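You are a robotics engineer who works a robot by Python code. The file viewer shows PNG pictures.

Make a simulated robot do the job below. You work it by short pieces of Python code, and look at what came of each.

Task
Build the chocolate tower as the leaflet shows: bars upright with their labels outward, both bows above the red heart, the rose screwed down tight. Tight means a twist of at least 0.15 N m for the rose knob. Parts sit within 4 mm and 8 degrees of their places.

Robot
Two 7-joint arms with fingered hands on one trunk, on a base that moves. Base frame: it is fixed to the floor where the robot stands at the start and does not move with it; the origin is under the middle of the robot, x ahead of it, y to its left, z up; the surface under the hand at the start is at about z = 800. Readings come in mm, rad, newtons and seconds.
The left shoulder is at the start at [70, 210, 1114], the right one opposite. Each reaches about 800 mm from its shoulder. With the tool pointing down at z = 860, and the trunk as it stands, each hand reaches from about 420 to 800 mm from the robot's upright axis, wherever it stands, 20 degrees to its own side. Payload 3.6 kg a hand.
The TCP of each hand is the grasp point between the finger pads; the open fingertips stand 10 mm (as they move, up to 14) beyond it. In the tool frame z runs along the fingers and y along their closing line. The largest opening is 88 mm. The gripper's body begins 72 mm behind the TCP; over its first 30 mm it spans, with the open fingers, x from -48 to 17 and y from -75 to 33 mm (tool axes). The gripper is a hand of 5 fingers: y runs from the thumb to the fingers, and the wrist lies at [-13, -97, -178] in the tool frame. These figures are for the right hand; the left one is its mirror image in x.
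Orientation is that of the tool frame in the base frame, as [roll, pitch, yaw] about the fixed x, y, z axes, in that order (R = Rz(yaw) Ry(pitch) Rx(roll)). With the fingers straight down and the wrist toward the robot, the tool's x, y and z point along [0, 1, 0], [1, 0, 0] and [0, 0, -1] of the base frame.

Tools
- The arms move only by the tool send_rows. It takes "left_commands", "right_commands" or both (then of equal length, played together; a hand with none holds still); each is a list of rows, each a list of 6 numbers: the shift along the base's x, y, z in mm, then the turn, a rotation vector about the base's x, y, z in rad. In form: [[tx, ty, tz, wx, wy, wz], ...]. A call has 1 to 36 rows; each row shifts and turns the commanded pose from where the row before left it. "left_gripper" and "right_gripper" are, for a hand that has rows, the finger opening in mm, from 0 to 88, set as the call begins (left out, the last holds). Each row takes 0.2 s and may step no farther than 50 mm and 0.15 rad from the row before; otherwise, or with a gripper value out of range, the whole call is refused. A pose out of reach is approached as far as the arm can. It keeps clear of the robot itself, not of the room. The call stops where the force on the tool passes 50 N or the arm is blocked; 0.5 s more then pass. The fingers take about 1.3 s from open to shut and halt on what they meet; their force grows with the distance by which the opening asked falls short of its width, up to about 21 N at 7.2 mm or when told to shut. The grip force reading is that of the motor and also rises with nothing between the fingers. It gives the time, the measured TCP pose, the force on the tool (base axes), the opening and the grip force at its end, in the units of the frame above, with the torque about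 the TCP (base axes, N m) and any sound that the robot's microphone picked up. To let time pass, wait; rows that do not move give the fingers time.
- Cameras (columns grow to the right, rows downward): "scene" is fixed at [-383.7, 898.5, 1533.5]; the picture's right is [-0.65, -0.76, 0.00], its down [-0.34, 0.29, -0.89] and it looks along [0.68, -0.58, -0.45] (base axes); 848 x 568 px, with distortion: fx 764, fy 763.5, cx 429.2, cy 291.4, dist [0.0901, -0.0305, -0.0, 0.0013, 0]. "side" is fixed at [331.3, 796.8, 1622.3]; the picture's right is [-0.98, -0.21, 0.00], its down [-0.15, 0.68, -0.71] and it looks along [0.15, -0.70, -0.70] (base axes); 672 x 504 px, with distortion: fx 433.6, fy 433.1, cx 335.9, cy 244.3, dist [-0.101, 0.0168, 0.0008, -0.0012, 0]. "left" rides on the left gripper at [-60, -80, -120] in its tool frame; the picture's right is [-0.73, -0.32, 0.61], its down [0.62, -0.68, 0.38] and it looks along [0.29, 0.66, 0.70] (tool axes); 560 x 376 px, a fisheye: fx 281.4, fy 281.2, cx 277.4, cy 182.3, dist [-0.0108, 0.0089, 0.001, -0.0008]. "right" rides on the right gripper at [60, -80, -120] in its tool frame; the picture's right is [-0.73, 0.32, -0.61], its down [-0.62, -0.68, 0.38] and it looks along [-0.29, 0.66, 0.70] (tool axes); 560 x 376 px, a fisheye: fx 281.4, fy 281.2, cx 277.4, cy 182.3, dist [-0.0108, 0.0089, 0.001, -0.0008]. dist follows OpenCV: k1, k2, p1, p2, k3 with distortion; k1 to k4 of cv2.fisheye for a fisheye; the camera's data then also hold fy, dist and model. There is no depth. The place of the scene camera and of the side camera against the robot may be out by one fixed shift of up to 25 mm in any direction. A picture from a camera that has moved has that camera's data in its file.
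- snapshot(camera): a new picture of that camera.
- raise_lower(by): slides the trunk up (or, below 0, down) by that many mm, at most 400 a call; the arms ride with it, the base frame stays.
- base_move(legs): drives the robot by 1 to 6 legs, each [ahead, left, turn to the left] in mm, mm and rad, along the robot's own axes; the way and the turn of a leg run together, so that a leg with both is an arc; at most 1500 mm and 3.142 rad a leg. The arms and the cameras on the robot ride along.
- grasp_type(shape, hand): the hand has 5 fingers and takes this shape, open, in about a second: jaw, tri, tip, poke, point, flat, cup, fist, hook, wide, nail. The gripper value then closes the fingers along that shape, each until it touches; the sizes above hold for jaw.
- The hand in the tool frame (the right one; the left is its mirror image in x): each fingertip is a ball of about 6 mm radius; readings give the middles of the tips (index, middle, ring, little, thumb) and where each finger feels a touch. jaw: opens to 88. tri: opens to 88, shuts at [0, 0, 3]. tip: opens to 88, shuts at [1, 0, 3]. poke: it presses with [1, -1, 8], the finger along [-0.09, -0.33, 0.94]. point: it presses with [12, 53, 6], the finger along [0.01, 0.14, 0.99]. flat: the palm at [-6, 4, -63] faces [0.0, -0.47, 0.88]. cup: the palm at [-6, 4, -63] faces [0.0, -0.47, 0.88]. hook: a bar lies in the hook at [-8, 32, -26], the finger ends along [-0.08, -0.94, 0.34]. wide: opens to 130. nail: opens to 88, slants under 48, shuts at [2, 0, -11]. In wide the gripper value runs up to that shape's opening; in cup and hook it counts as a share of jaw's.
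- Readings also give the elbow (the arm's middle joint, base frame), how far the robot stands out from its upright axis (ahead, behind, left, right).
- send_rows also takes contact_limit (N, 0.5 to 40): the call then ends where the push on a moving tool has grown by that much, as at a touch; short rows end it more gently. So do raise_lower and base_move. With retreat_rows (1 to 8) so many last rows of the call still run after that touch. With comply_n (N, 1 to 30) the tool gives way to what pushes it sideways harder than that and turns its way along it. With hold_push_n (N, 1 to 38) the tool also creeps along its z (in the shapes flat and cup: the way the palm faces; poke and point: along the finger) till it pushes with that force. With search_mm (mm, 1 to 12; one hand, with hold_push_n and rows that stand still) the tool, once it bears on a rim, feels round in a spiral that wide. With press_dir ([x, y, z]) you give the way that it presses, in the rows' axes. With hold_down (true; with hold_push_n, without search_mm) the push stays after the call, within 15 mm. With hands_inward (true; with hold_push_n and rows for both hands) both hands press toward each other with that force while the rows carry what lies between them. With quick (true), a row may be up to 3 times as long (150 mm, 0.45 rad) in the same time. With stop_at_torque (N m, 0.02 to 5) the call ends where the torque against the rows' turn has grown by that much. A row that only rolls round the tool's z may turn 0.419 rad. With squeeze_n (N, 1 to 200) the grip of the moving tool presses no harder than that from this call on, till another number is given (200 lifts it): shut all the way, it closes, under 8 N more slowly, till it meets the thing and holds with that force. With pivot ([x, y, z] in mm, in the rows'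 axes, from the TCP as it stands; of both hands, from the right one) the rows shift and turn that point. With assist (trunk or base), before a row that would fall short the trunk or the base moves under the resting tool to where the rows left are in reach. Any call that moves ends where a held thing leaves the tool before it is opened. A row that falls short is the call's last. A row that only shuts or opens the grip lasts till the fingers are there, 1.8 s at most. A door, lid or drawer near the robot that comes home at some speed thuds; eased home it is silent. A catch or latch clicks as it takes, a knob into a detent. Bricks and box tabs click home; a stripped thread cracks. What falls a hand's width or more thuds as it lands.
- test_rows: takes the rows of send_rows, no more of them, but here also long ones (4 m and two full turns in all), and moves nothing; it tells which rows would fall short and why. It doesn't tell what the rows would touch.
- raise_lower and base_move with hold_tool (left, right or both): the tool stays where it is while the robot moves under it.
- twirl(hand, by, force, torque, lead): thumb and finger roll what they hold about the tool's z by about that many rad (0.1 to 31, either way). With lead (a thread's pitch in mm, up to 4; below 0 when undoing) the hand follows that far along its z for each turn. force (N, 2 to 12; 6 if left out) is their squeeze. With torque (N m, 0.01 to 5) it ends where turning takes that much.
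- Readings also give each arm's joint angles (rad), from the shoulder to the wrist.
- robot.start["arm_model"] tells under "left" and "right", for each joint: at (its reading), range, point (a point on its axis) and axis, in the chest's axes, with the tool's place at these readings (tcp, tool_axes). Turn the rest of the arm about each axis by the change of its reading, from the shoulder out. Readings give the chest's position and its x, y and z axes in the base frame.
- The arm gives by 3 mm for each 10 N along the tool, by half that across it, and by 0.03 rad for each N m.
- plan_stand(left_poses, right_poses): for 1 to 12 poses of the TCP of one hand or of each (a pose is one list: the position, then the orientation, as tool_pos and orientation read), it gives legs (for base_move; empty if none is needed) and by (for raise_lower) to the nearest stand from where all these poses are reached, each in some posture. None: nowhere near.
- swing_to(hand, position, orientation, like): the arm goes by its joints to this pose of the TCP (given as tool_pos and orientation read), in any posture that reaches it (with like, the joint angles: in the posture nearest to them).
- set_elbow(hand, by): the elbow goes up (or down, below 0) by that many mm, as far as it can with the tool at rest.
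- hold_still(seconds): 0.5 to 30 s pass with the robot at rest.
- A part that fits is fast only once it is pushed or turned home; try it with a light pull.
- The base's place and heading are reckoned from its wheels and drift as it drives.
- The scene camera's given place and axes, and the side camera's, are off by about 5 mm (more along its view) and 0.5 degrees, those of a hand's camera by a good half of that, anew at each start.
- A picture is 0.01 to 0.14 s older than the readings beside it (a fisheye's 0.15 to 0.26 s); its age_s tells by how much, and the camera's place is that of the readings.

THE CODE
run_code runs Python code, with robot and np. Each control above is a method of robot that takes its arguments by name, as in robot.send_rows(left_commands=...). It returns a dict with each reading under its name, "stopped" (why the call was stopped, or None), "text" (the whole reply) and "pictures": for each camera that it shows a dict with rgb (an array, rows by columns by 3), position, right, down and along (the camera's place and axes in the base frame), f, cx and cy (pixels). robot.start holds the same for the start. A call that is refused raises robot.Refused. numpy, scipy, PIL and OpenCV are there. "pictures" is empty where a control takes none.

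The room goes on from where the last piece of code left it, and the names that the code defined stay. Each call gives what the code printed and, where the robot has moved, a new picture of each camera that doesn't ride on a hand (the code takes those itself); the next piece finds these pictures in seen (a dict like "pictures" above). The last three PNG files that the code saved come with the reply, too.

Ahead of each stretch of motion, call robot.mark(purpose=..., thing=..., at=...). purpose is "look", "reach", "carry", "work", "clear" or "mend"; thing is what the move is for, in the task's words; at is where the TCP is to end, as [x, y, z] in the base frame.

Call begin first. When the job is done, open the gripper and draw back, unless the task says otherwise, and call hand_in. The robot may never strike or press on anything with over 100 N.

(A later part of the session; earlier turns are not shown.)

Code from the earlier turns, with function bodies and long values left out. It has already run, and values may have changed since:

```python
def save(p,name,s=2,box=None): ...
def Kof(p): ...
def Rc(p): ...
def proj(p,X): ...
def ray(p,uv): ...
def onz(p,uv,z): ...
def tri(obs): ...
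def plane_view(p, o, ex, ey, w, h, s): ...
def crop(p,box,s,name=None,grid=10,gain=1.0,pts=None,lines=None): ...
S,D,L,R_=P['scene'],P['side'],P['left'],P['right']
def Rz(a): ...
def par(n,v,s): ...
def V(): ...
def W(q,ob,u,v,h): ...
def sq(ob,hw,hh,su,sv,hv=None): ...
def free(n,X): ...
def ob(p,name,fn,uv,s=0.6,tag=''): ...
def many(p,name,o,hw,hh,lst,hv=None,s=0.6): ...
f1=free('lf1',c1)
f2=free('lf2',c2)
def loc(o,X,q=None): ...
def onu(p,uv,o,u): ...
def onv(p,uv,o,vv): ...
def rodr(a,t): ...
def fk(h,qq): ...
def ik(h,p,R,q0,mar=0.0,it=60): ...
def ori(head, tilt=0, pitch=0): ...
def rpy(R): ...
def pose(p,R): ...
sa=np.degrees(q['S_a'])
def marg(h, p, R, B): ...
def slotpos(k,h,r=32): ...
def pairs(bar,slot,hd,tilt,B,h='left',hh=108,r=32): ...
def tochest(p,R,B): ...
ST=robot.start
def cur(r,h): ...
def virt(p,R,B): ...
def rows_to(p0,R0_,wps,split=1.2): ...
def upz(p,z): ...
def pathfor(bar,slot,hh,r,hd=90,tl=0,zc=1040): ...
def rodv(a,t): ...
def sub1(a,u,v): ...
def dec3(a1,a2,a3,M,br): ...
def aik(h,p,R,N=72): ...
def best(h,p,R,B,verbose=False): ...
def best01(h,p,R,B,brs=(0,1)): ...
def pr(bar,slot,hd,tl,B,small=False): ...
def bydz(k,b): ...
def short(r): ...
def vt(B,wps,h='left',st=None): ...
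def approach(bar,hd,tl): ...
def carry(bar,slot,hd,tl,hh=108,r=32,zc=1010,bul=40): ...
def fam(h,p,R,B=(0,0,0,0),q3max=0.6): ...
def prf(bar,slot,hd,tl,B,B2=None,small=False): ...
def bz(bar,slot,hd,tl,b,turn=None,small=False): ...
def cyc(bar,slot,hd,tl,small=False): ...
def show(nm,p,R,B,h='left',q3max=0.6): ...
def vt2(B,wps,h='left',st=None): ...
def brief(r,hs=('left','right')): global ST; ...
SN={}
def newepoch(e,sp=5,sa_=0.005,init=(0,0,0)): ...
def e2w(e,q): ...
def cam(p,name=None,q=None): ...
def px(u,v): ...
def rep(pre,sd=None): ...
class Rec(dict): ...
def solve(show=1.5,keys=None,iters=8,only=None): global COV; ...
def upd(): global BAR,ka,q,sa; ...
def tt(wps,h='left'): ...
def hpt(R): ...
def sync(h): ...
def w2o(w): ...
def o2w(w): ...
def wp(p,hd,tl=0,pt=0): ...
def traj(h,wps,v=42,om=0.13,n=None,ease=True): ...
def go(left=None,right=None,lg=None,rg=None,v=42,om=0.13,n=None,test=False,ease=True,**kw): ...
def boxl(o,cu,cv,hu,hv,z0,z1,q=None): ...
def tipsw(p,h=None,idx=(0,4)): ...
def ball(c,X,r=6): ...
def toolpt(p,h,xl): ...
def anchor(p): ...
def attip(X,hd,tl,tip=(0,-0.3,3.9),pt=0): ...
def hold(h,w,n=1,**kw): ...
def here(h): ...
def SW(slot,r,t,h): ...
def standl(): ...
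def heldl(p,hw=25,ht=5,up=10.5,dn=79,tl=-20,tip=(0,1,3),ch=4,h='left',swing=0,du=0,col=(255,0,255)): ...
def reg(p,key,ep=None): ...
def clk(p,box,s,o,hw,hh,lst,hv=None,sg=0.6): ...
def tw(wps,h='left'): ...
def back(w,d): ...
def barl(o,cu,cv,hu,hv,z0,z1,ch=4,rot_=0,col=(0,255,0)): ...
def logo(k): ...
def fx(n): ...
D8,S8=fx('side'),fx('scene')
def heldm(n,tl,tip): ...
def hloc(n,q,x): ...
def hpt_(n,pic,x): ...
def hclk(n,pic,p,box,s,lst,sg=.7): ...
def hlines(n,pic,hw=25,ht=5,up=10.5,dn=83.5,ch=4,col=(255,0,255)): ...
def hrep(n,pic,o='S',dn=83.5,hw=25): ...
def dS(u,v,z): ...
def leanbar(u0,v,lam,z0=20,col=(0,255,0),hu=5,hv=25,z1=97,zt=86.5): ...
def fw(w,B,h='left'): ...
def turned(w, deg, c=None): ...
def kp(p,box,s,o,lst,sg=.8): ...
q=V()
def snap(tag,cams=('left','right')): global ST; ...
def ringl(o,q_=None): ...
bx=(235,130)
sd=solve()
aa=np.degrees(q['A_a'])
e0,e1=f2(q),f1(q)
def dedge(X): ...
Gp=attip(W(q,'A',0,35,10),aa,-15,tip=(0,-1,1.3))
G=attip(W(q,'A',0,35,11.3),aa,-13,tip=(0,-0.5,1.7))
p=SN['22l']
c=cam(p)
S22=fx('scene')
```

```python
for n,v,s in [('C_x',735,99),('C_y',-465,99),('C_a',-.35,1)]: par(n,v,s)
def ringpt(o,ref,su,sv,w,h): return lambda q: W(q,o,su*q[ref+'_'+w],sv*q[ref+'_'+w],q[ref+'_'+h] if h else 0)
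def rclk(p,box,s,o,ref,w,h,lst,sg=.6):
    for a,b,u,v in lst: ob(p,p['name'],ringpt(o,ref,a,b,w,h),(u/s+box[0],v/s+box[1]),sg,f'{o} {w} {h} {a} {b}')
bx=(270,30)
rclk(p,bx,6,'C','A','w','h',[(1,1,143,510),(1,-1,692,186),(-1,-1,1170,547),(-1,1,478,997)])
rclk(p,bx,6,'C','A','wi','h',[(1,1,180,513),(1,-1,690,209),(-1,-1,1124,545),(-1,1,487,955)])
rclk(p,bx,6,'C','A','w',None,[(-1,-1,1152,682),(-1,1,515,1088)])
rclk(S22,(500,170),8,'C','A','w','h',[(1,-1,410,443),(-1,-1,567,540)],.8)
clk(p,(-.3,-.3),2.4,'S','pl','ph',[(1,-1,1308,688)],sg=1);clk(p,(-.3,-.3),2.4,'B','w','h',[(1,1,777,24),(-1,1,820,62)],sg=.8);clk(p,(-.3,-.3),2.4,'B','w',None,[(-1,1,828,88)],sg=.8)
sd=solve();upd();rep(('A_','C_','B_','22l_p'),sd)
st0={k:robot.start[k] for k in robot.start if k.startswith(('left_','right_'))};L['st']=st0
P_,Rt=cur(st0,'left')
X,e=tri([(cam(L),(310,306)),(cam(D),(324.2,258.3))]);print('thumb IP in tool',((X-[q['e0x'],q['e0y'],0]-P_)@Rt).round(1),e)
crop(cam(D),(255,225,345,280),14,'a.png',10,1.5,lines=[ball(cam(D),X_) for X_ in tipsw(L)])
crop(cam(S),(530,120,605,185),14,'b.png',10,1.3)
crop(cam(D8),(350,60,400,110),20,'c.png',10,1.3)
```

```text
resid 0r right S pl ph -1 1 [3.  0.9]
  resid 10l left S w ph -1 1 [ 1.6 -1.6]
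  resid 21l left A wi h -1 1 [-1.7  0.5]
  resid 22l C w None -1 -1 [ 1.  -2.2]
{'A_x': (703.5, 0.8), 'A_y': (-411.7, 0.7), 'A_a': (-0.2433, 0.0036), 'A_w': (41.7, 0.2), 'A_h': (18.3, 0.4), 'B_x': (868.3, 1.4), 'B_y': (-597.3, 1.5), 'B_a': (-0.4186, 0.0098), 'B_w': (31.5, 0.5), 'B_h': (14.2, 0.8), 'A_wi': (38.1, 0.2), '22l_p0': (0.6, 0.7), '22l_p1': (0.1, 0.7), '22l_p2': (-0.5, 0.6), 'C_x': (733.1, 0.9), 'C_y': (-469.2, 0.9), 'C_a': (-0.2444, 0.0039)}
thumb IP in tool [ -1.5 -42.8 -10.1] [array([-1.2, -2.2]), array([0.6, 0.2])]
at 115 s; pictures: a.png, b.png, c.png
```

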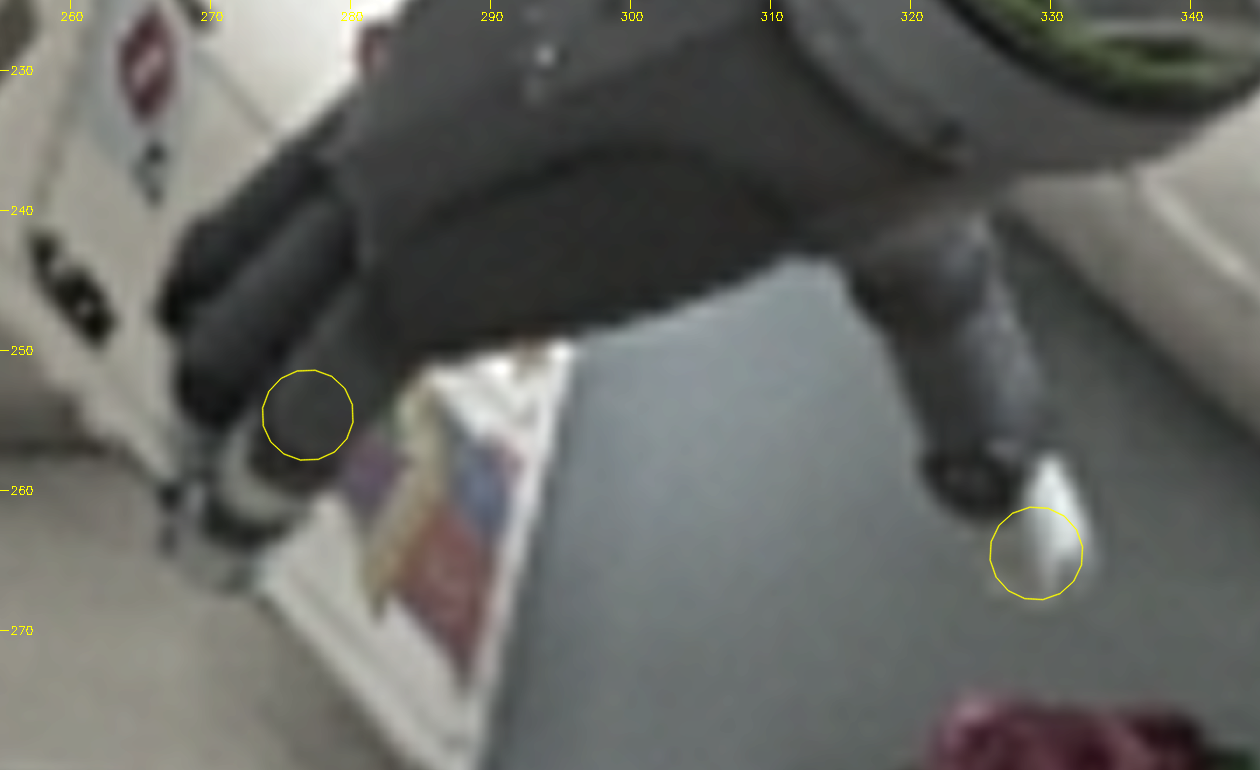

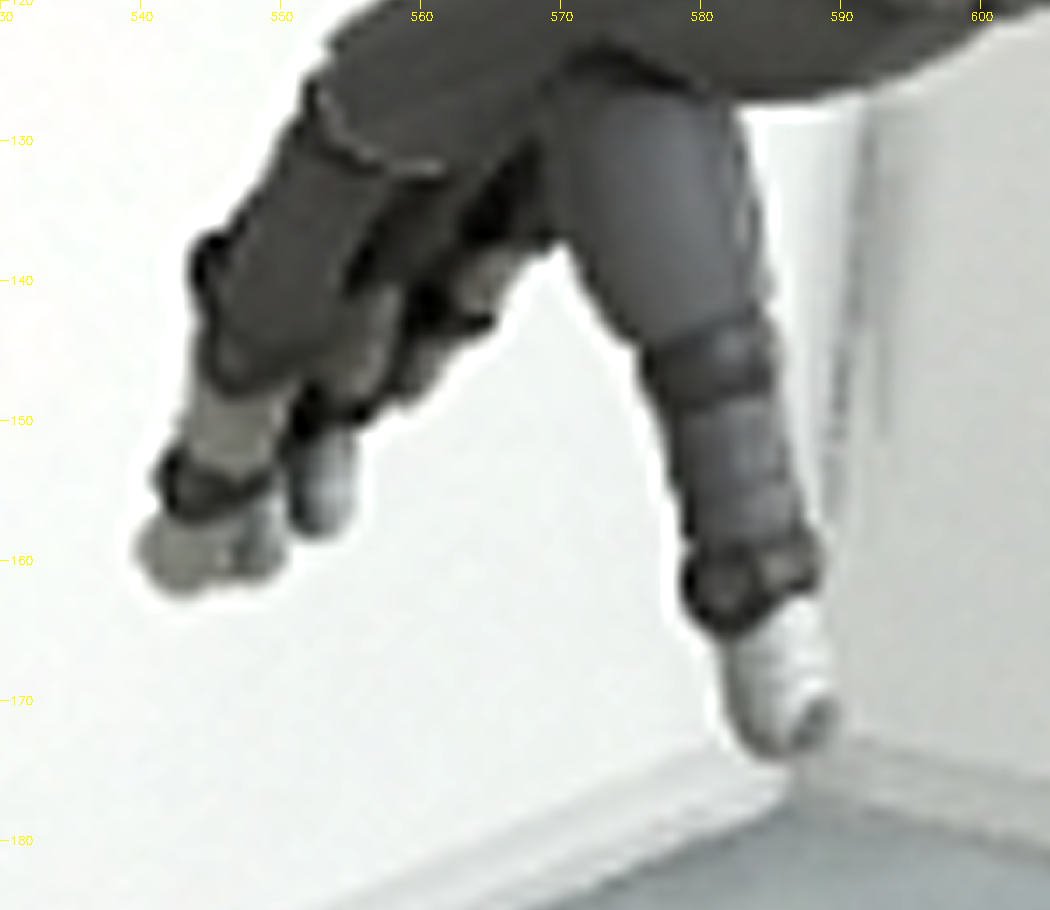

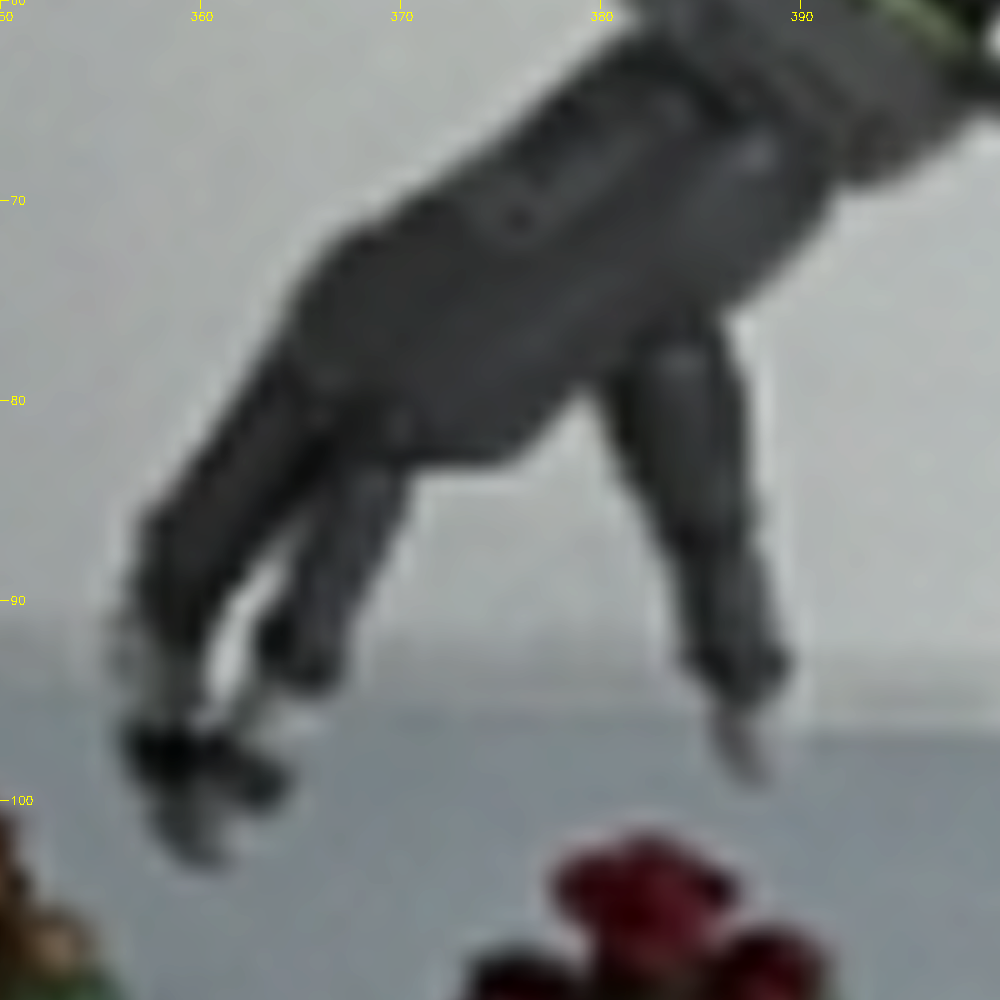

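```python
a=robot.snapshot(camera='scene');b=robot.snapshot(camera='side');c=robot.snapshot(camera='left')
print(a.keys())
from PIL import Image
Image.fromarray(a['pictures']['scene']['rgb']).save('s1.png')
Image.fromarray(b['pictures']['side']['rgb']).save('s2.png')
Image.fromarray(c['pictures']['left']['rgb']).resize((1120,752)).save('s3.png')
print(c['text'])
```

```text
dict_keys(['stopped', 'text', 'taken', 'pictures'])
taken
at 117 s; pictures: s1.png, s2.png, s3.png
```

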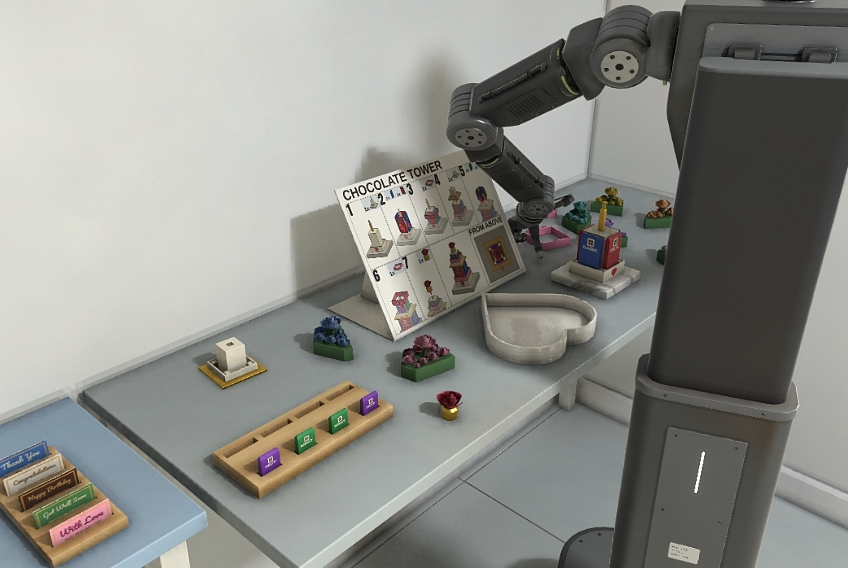

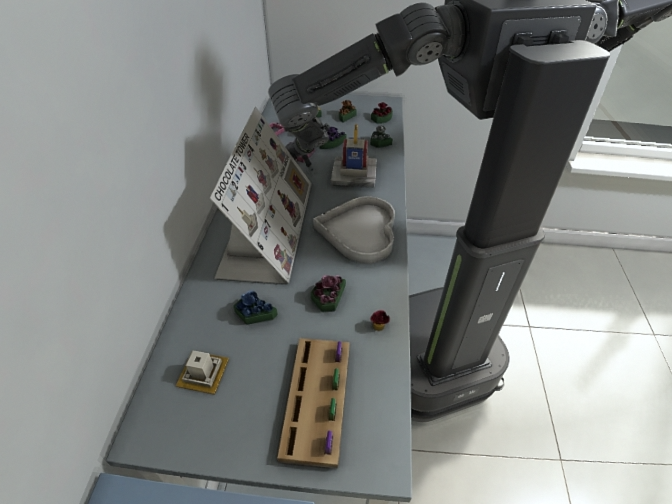

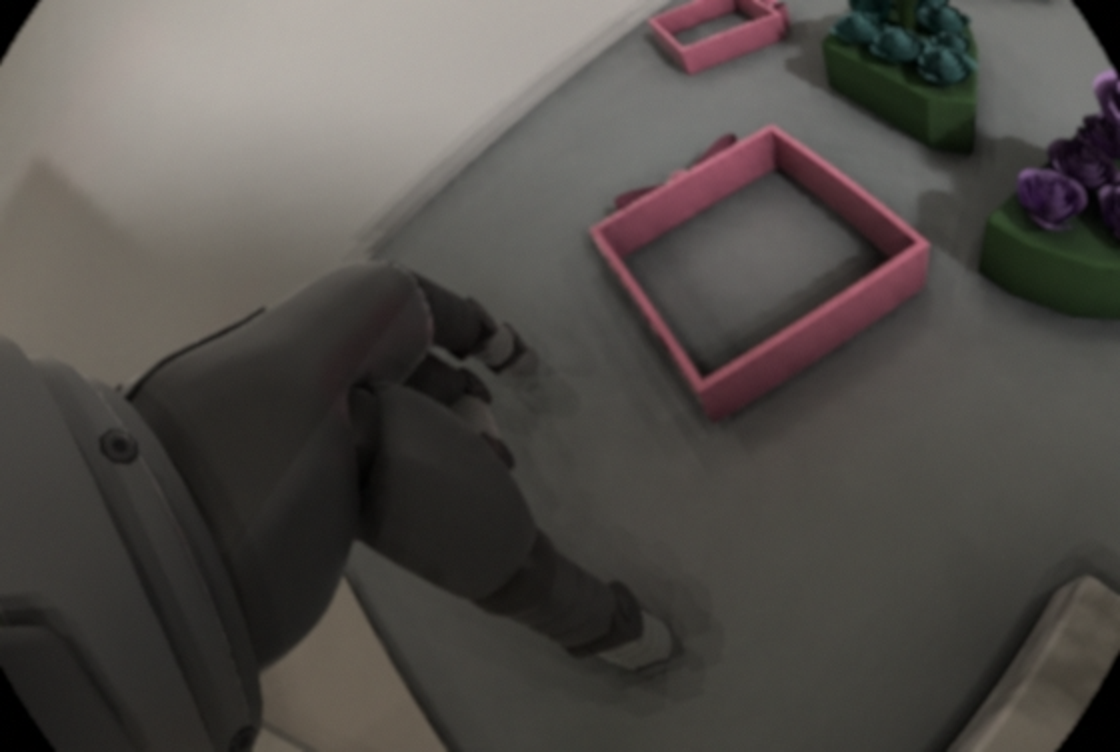

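```python
print({k:v for k,v in ST.items() if k.startswith('left')})
upd();zt=q['zt']
print(zt,sa,[round(q[k],2) for k in('C_x','C_y','C_a','A_w','A_wi','A_h','S_c','S_ch','S_w','S_wi','S_wh') if k in q])
print([k for k in q if not k[0].isdigit()])
ca=np.degrees(q['C_a'])
OFF=15
pk=attip(W(q,'C',-39.9,OFF,13.8),ca,0,tip=(0,0,3))
pl=attip(W(q,'S',39.9,-OFF,121),sa-180,0,tip=(0,0,3))
print(pk,pl)
up=lambda w,d: w+np.r_[0,0,d,0,0,0]
h0=here('left')
print(tw([up(h0,25),up(pk,35),pk,up(pk,60),wp((650,-430,990),-60),wp((590,-400,1015),-120),up(pl,88),pl]))
B=(137.3,-199.7,-1.047,224)
for nm,w in(('pk',pk),('m1',wp((650,-430,990),-60)),('m2',wp((590,-400,1015),-120)),('hov',up(pl,88)),('pl',pl)): show(nm,w[:3],ori(*w[3:]),B)
```

```text
{'left_tool_pos': [716.2, -367.8, 817.1], 'left_orientation': [3.134, 0.228, 1.351], 'left_wrist_force': [1.0, 0.1, -0.6], 'left_moment': [-0.03, -0.02, 0.0], 'left_gripper_width': 77.7, 'left_gripper_force': 0.1, 'left_shape': 'tip', 'left_fingertips': [[0.4, 48.8, 2.3], [7.2, -4.2, -40.2], [20.8, -6.6, -46.7], [29.8, -6.7, -52.1], [-0.1, -49.9, 1.2]], 'left_joint angles': [0.426, 1.094, -1.26, 1.553, 0.052, -0.77, 2.155], 'left_elbow': [615.4, -80.7, 1188.7], "left joints allow a turn about the tool's z of": [2.443, -2.443]}
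802.8351903809832 6.715358990379518 [733.13, -469.24, -0.24, 41.71, 38.15, 18.33, 26.81, 117.02, 42.0, 38.62, 46.18]
['scene_p0', 'scene_r0', 'scene_p1', 'scene_r1', 'scene_p2', 'scene_r2', 'side_p0', 'side_r0', 'side_p1', 'side_r1', 'side_p2', 'side_r2', 'left_p0', 'left_r0', 'left_p1', 'left_r1', 'left_p2', 'left_r2', 'right_p0', 'right_r0', 'right_p1', 'right_r1', 'right_p2', 'right_r2', 'shift0', 'shift1', 'shift2', 'zt', 'T_x', 'T_y', 'T_a', 'T_pl', 'T_t', 'T_w', 'T_wh', 'T_c', 'T_ch', 'K_x', 'K_y', 'K_a', 'K_hu', 'K_hv', 'K_h', 'S_x', 'S_y', 'S_a', 'S_pl', 'S_ph', 'S_w', 'S_wh', 'S_c', 'S_ch', 'S_sh', 'S_tip', 'lf10', 'lf11', 'lf12', 'lf20', 'lf21', 'lf22', 'lf30', 'lf31', 'lf32', 'e0x', 'e0y', 'e0a', 'A_x', 'A_y', 'A_a', 'A_w', 'A_h', 'B_x', 'B_y', 'B_a', 'B_w', 'B_h', 'lf40', 'lf41', 'lf42', 'S_r', 'S_wi', 'L_u', 'L_z', 'l_u', 'l_z', 'L_p', 'h2p0', 'h2r0', 'h2p1', 'h2r1', 'h2p2', 'h2r2', 'h3p0', 'h3r0', 'h3p1', 'h3r1', 'h3p2', 'h3r2', 'e2x', 'e2y', 'e2a', 'h4p0', 'h4r0', 'h4p1', 'h4r1', 'h4p2', 'h4r2', 'A_wi', 'C_x', 'C_y', 'C_a']
[ 698.04955636 -445.03068619  819.63519038  -14.00405234    0.
    0.        ] [ 561.95240329 -397.61495419  926.83519038 -173.28464101    0.
    0.        ]
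every row is in reach
pk           | b0 m0.47 sw[-180  175] [ 1.1  0.8 -2.1  1.4  0.4 -0.9  2.2] | b1 m0.21 sw[-180  175] [ 1.2  0.8 -2.3  1.4 -2.7  0.9 -0.8]
m1           | b0 m0.45 sw[-150  -65] [ 0.2  1.2 -0.6  2.1  0.6 -0.9  0.9] | b1 m0.34 sw[-140  -65] [ 0.1  1.2 -0.4  2.1 -2.5  1.  -2.4]
m2           | b0 m0.49 sw[-125  -70] [-0.   1.3 -0.3  2.   1.6 -0.9 -0.7] | b1 m0.49 sw[-125  -70] [-0.   1.3 -0.3  2.  -1.6  0.9  2.5]
hov          | b0 m0.37 sw[-95 -60] [ 1.6  1.2 -2.1  1.8  2.2 -1.  -1.7] | b1 m0.37 sw[-95 -60] [ 1.6  1.2 -2.1  1.8 -0.9  1.   1.4]
pl           | b0 m0.49 sw[-100  -50] [ 1.3  1.1 -2.   1.6  2.2 -0.9 -1.8] | b1 m0.49 sw[-100  -50] [ 1.3  1.1 -2.   1.6 -0.9  0.9  1.3]
at 119 s; pictures: scene, side
```

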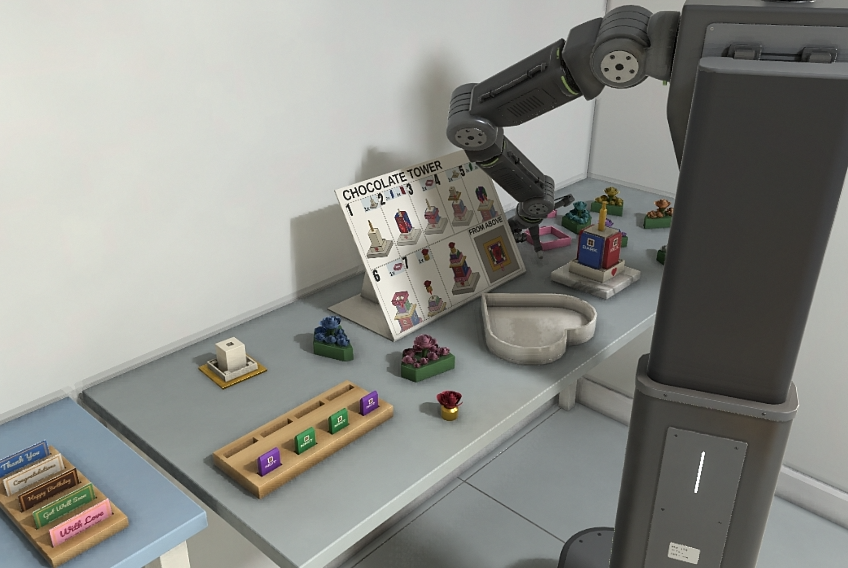

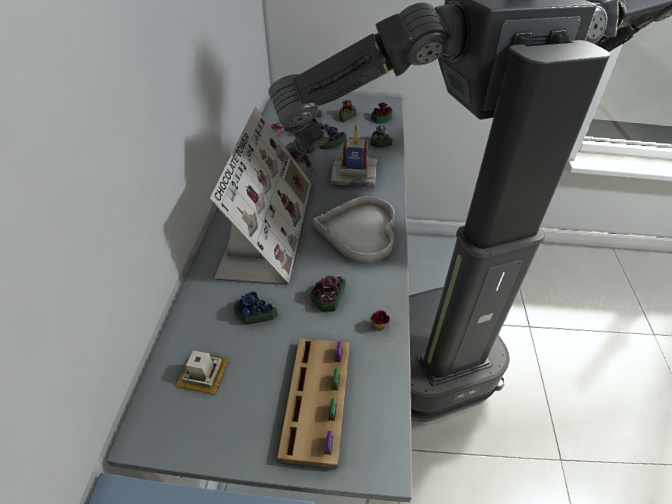

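```python
robot.mark(purpose='mend',thing='big ribbon',at=[round(float(x),1) for x in w2o(pk)[:3]])
hv=up(pk,28)
w1=h0+np.r_[0,-4,20,0,2,0]
w2=wp((h0[:3]+hv[:3])/2+[0,0,16],ca,-5)
r=go(left=[w1,w2,hv],v=22)
r=robot.grasp_type(shape='tri',hand='left');brief(r,('left',));print(r['left_fingertips'],r['left_gripper_width'])
snap('23',('left',));p=SN['23l']
crop(cam(p),(150,20,510,330),3,'a.png',lines=ringl('C'),gain=1.4)
```

```text
stopped: None | t 121.6 base [137.3, -199.7, -1.029] chest [138.1, -201.5, 1335.9]
  left [700.9, -435.8, 848.3] [3.134, 0.001, 1.354] F [0.7, -0.4, -0.1] M [-0.03, 0.04, 0.05] w 77.7 gf 0.0 q [0.667, 0.916, -1.316, 1.529, 0.295, -1.143, 1.824]
   > left joints allow a turn about the tool's z of: [1.222, -1.745]
  err left [-1.9 -1.4  0.7] [-0.15 -0.41  0.5 ] tips [[0.4, 48.8, 2.3], [-0.1, -49.9, 1.2]]
stopped: None | t 122.5 base [137.2, -199.7, -1.029] chest [138.1, -201.3, 1335.9]
  left [700.9, -435.8, 848.1] [3.134, 0.001, 1.354] F [-0.4, -0.1, -0.4] M [0.01, 0.01, 0.02] w 84.7 gf 0.2 q [0.667, 0.915, -1.316, 1.529, 0.293, -1.143, 1.826]
[[-6.9, 49.1, 3.5], [5.9, 44.4, 4.2], [20.8, -6.6, -46.7], [29.8, -6.7, -52.1], [-0.1, -49.9, 1.2]] 84.7
  pic 23l vs last reading [1.9 0.1 1. ]
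Traceback (most recent call last):
  File "code74", line 8, in <module>
    crop(cam(p),(150,20,510,330),3,'a.png',lines=ringl('C'),gain=1.4)
                                                 ~~~~~^^^^^
  File "code65", line 14, in ringl
    q=V();return boxl(o,0,0,q[o+'_w'],q[o+'_w'],0,q[o+'_h'])
                            ~^^^^^^^^
KeyError: 'C_w'
at 122 s; pictures: scene, side
```

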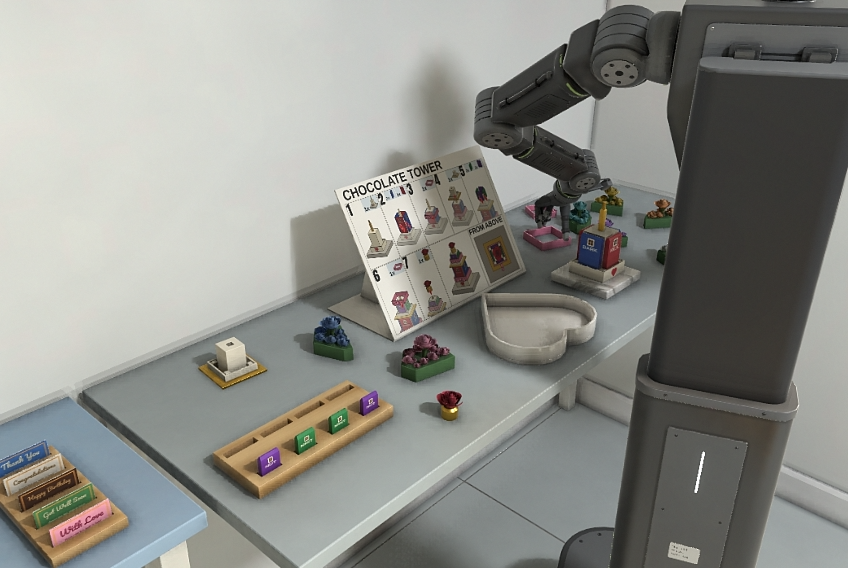

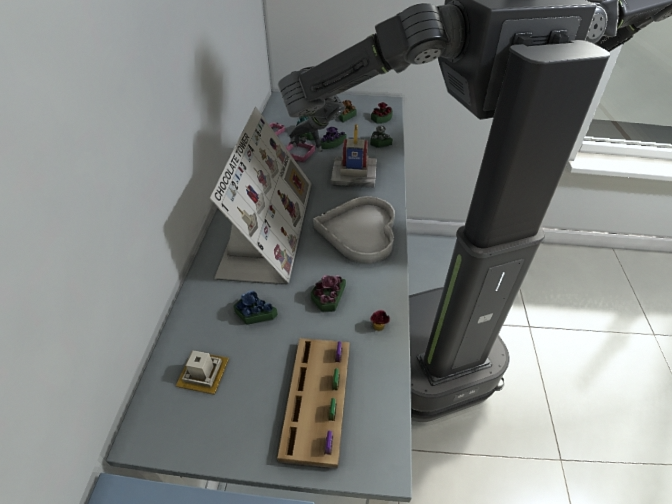

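```python
def ribl(o,ref='A',z0=0,col=(0,255,0)):
    q=V();return [(l,col) for l in boxl(o,0,0,q[ref+'_w'],q[ref+'_w'],z0,z0+q[ref+'_h'])]+[(boxl(o,0,0,q[ref+'_wi'],q[ref+'_wi'],z0,z0+q[ref+'_h'])[1],col)]
box=(160,80,400,300)
crop(cam(p),box,4,'a.png',gain=1.6)
crop(cam(p),box,4,'b.png',lines=ribl('C'),gain=1.6)
save(p,'c.png',2)
```

```text
at 122 s; pictures: a.png, b.png, c.png
```

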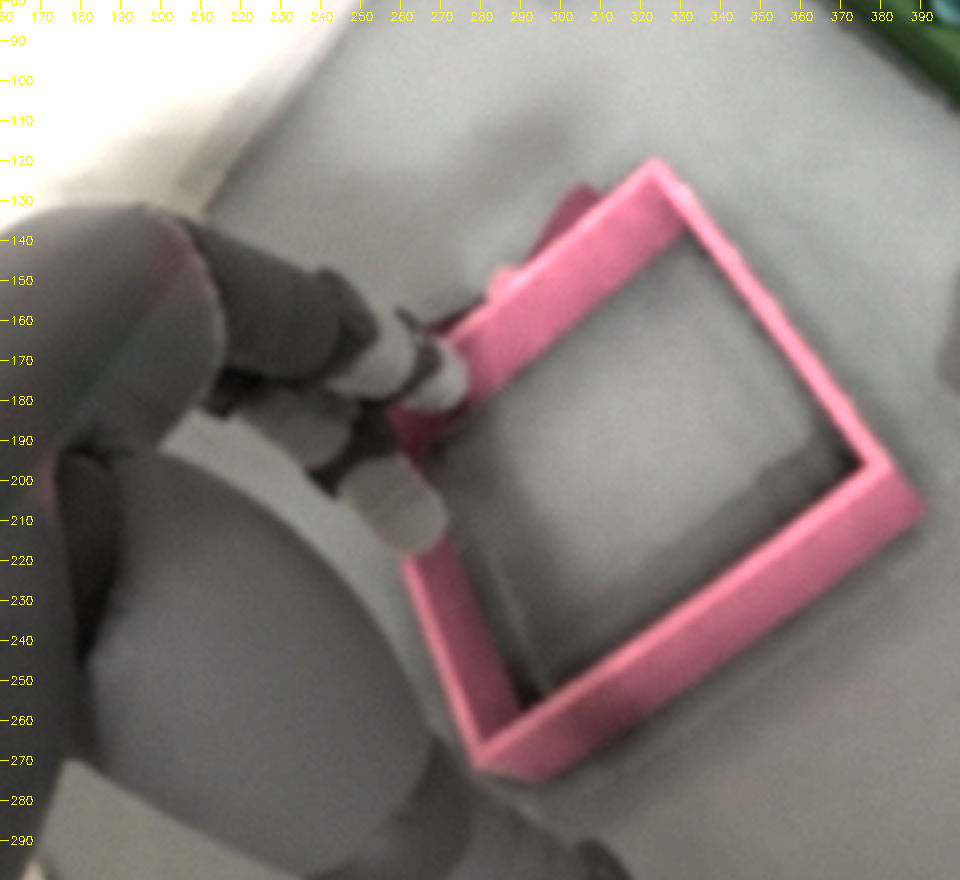

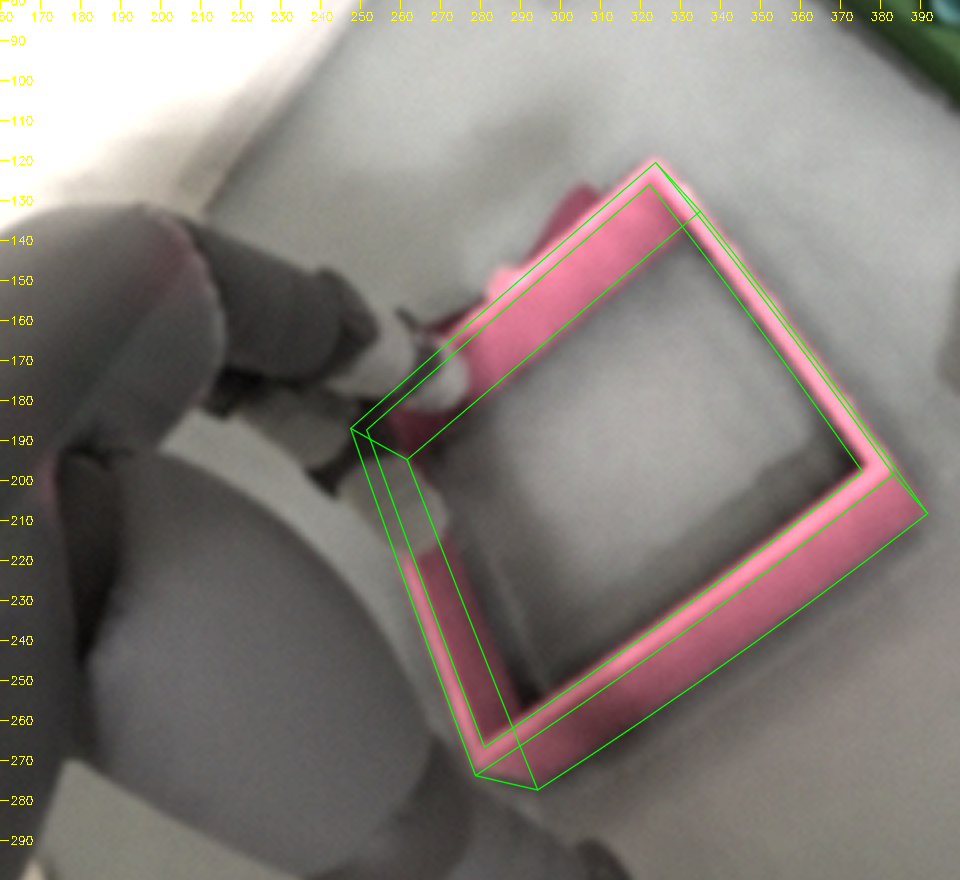

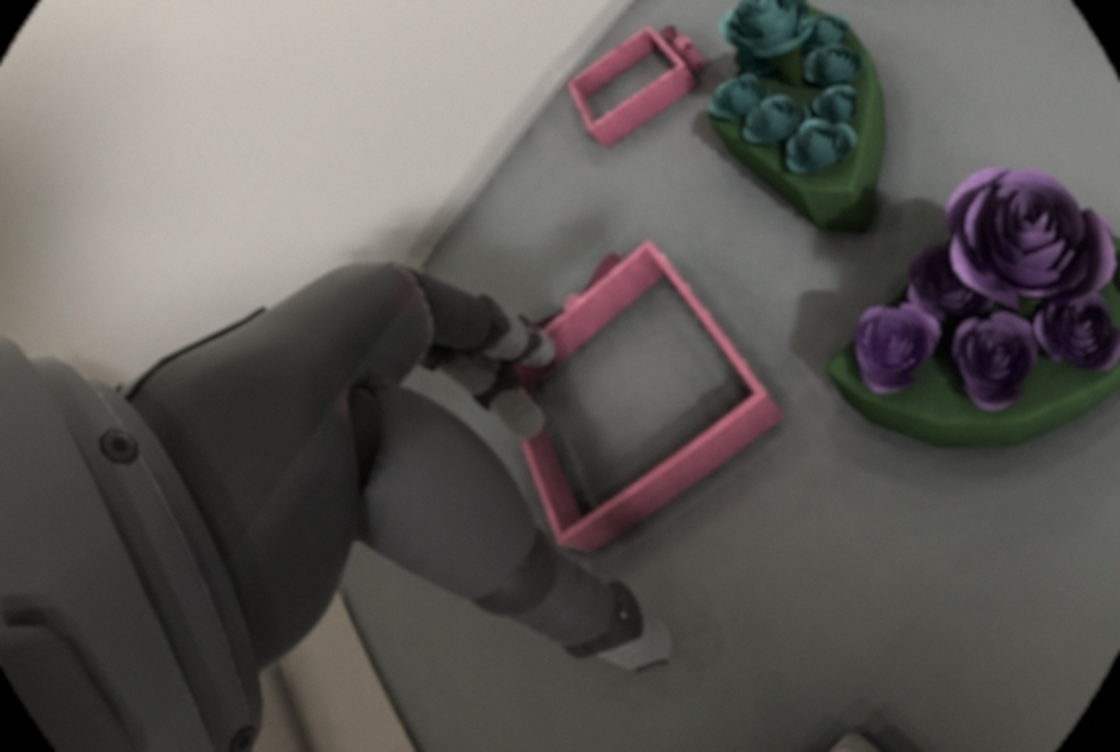

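```python
rclk(p,box,4,'C','A','w','h',[(1,-1,654,157),(-1,-1,891,463),(-1,1,475,769)])
rclk(p,box,4,'C','A','w',None,[(-1,-1,926,510),(-1,1,540,783)])
rclk(p,box,4,'C','A','wi','h',[(-1,-1,865,463),(-1,1,484,741)])
sd=solve();rep(('C_','A_','zt','23l'),sd)
snap('24',('left',));p2=SN['24l']
print(p2['age_s'] if 'age_s' in p2 else p2.keys())
crop(cam(p2),box,4,'a.png',gain=1.6,pts=tipsw(p2,idx=(0,1,4)))
print(ST['left_fingertips'])
```

```text
resid 0r right S pl ph -1 1 [3.  0.9]
  resid 1r right B w h -1 1 [ 1.5 -1.9]
  resid 10l left S w ph -1 1 [ 1.6 -1.6]
  resid 21l left A wi h -1 1 [-1.8  0.6]
  resid 22l C w None -1 -1 [ 0.8 -2. ]
{'zt': (802.6, 0.8), 'A_x': (703.5, 0.8), 'A_y': (-411.6, 0.7), 'A_a': (-0.2433, 0.0036), 'A_w': (41.7, 0.2), 'A_h': (18.7, 0.4), 'A_wi': (38.2, 0.2), 'C_x': (733.2, 0.9), 'C_y': (-469.3, 0.9), 'C_a': (-0.2438, 0.0034), '23l_p0': (-0.4, 0.6), '23l_r0': (0.0002, 0.0017), '23l_p1': (0.5, 0.6), '23l_r1': (-0.0, 0.0017), '23l_p2': (-0.2, 0.6), '23l_r2': (-0.0003, 0.0017)}
  pic 24l vs last reading [1.9 0.1 1. ]
0.187
[[-6.9, 49.1, 3.5], [5.9, 44.4, 4.2], [20.8, -6.6, -46.7], [29.8, -6.7, -52.1], [-0.1, -49.9, 1.2]]
at 122 s; pictures: a.png
```

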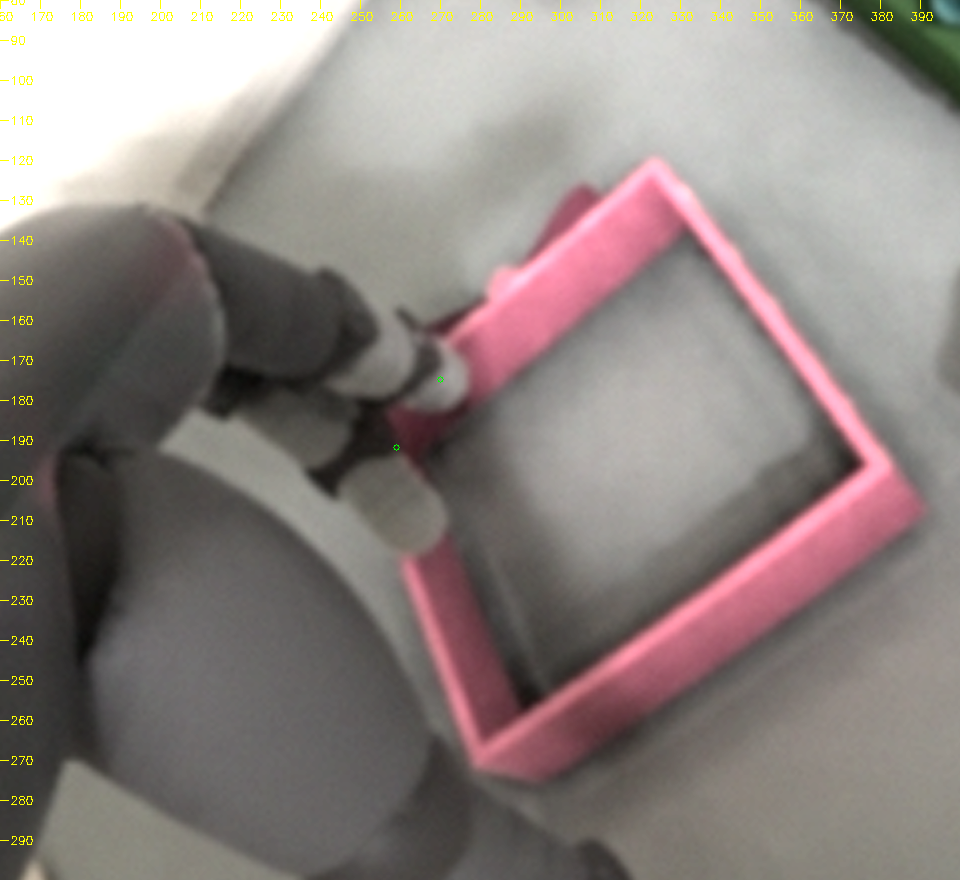

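```python
upd();ca=np.degrees(q['C_a'])
anchor(p)
pk=attip(W(q,'C',-40,OFF,13.6),ca,0,tip=(0,0,3.3))
r=go(left=[pk],v=6,lg=16,n=6)
print(r['left_fingertips'])
snap('25',('left',));p=SN['25l']
box=(200,120,440,340)
crop(cam(p),box,4,'a.png',lines=ribl('C'),gain=1.6,pts=tipsw(p,idx=(0,1,4)))
print(loc('C',tipsw(p,idx=(0,1,4))).round(1))
```

```text
anchor shift [-0.5  -0.74  1.24  0.42  0.03 -0.43]
stopped: None | t 124.3 base [137.3, -199.7, -1.029] chest [138.1, -201.3, 1335.9]
  left [702.5, -434.7, 819.2] [3.142, -0.005, 1.346] F [0.5, 0.9, -0.1] M [0.02, -0.01, -0.03] w 17.6 gf 0.1 q [0.637, 0.86, -1.319, 1.419, 0.269, -1.073, 1.824]
   > left joints allow a turn about the tool's z of: [2.269, -1.571]
  err left [-0.4 -0.1 -0.3] [ 0.28 -0.04  0.01] tips [[-6.8, 10.7, 3.4], [0.0, -14.4, 1.3]]
[[-6.8, 10.7, 3.4], [6.2, 10.7, 2.1], [20.8, -6.6, -46.7], [29.3, -6.6, -52.6], [0.0, -14.4, 1.3]]
  pic 25l vs last reading [ 0.3 -0.8  1.1]
[[-29.3   7.3  14.2]
 [-29.3  20.2  15.6]
 [-54.4  14.   16.3]]
at 124 s; pictures: scene, side, a.png
```

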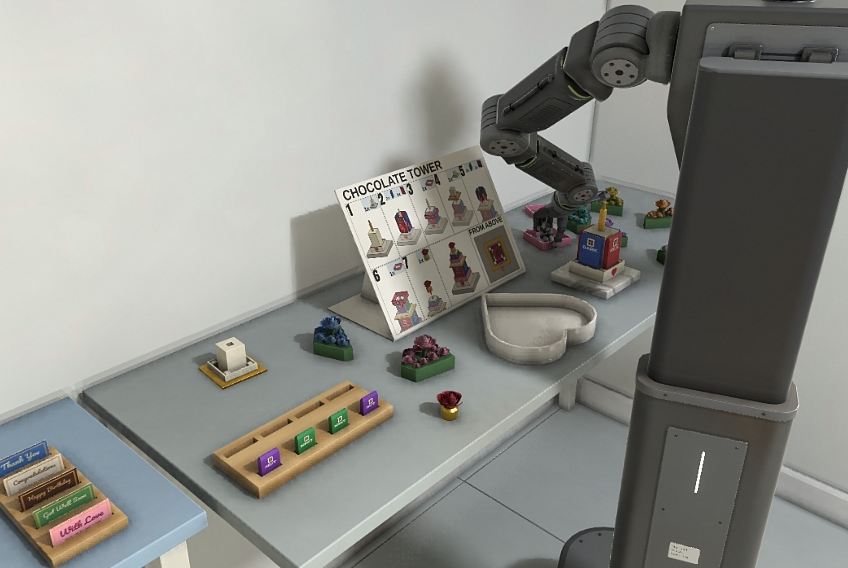

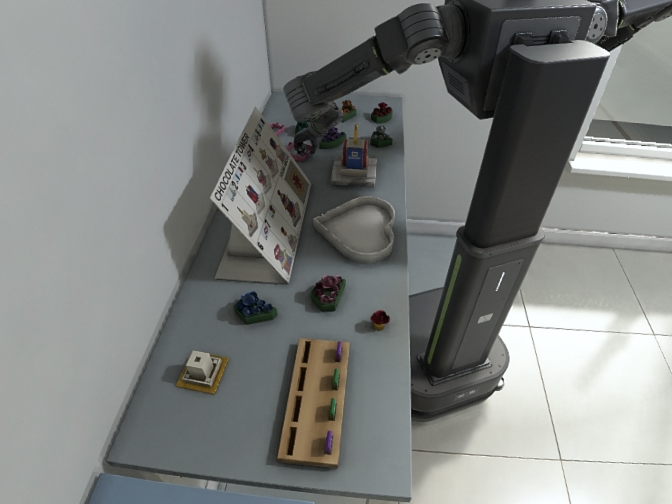

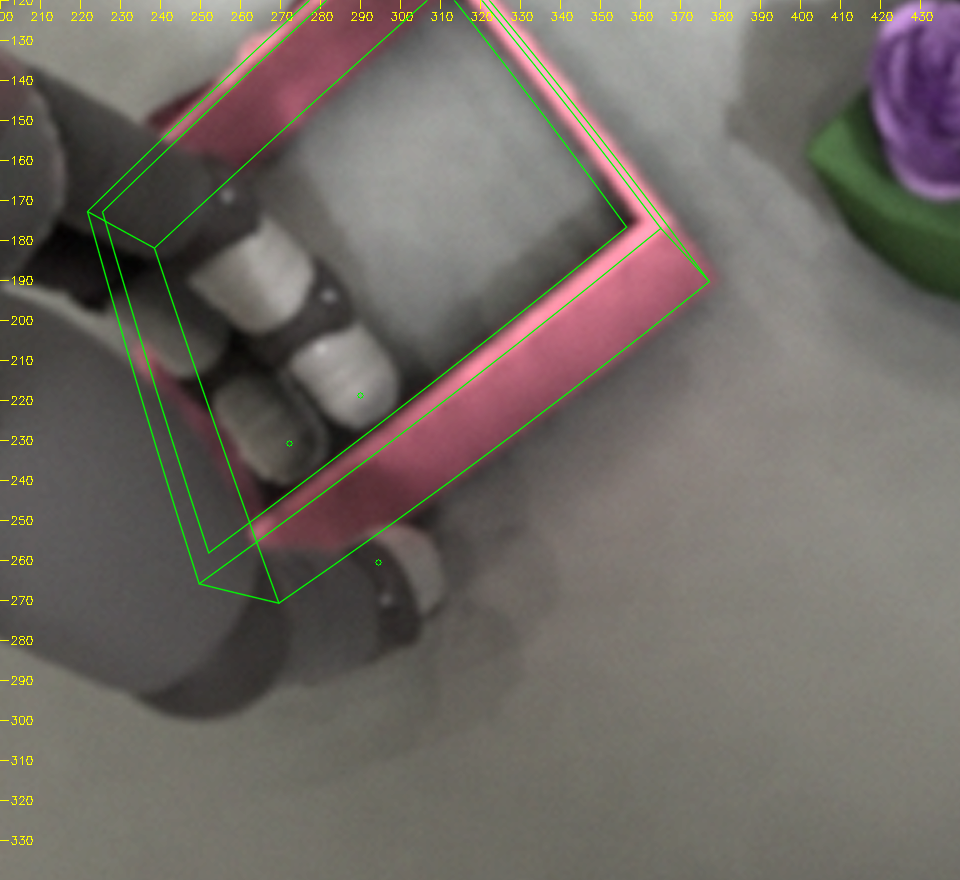

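```python
box=(200,60,420,300)
crop(cam(p),box,4,'a.png',gain=1.5)
crop(cam(p),box,4,'b.png',lines=ribl('C'),gain=1.5)
```

```text
at 124 s; pictures: a.png, b.png
```

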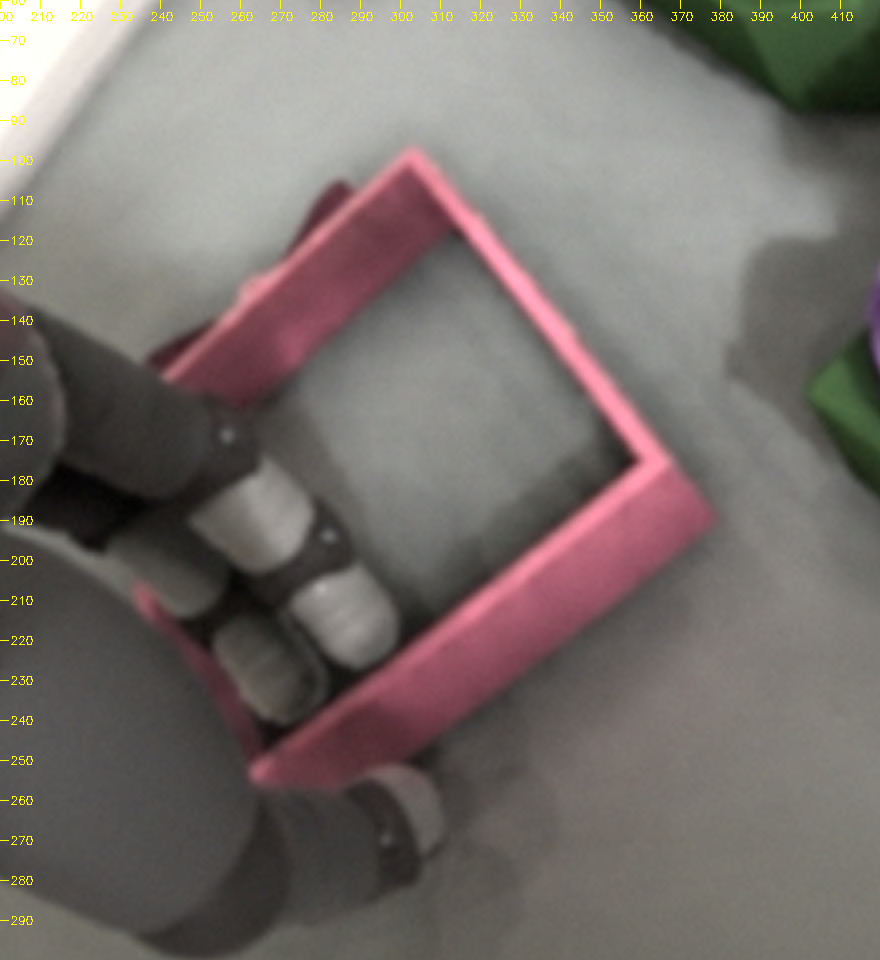

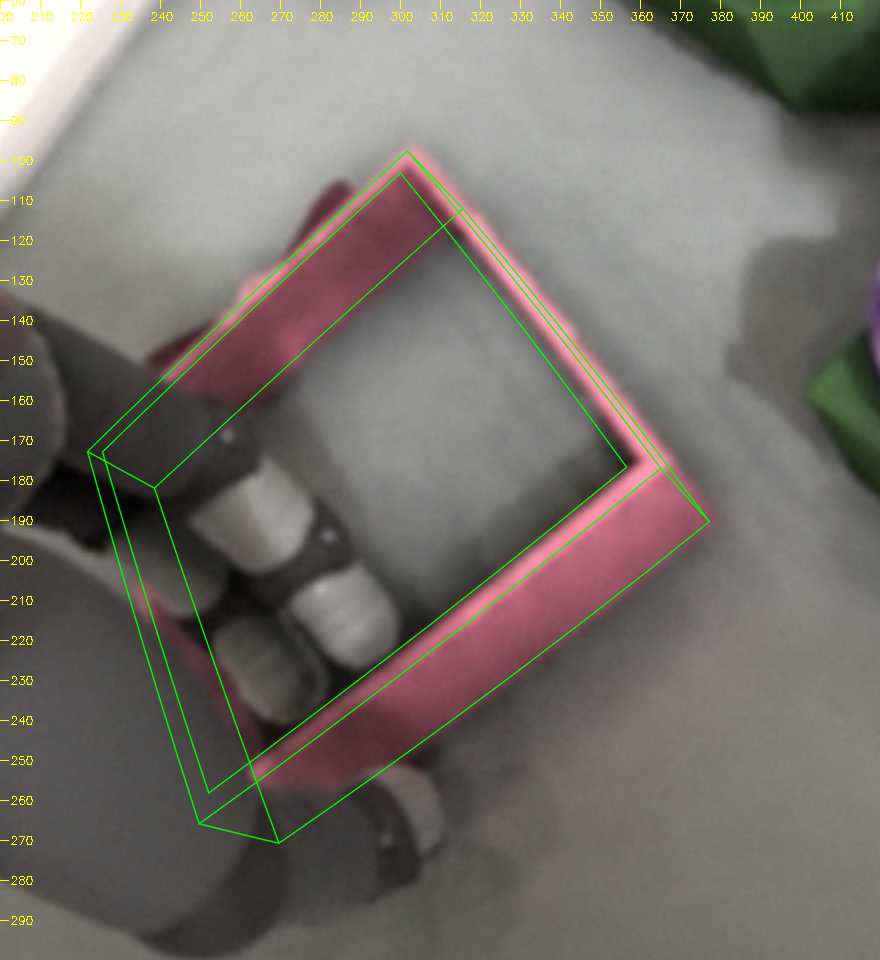

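```python
rclk(p,box,4,'C','A','w','h',[(1,-1,414,146),(-1,-1,671,460)])
rclk(p,box,4,'C','A','w',None,[(-1,-1,719,516)])
rclk(p,box,4,'C','A','wi','h',[(-1,-1,641,460)])
rclk(p,box,4,'C','A','wi',None,[(1,-1,459,230)])
sd=solve();rep(('C_','A_','zt','25l'),sd);upd()
print(loc('C',tipsw(p,idx=(0,1,4))).round(1))
```

```text
resid 0r right S pl ph -1 1 [3.  0.9]
  resid 1r right B w h -1 1 [ 1.6 -1.9]
  resid 10l left S w ph -1 1 [ 1.6 -1.6]
  resid 21l left A wi h -1 1 [-1.8  0.6]
  resid 22l C w None -1 -1 [ 0.8 -2.1]
{'zt': (802.5, 0.8), 'A_x': (703.6, 0.8), 'A_y': (-411.7, 0.7), 'A_a': (-0.2434, 0.0036), 'A_w': (41.7, 0.2), 'A_h': (18.7, 0.3), 'A_wi': (38.3, 0.2), 'C_x': (733.2, 0.9), 'C_y': (-469.4, 0.8), 'C_a': (-0.2419, 0.0033), '25l_p0': (0.4, 0.6), '25l_r0': (-0.0004, 0.0017), '25l_p1': (1.0, 0.6), '25l_r1': (-0.0, 0.0017), '25l_p2': (0.2, 0.7), '25l_r2': (-0.0005, 0.0017)}
[[-29.1   8.7  14.5]
 [-29.1  21.7  15.9]
 [-54.2  15.6  16.6]]
at 124 s; pictures: none, as the robot has not moved
```

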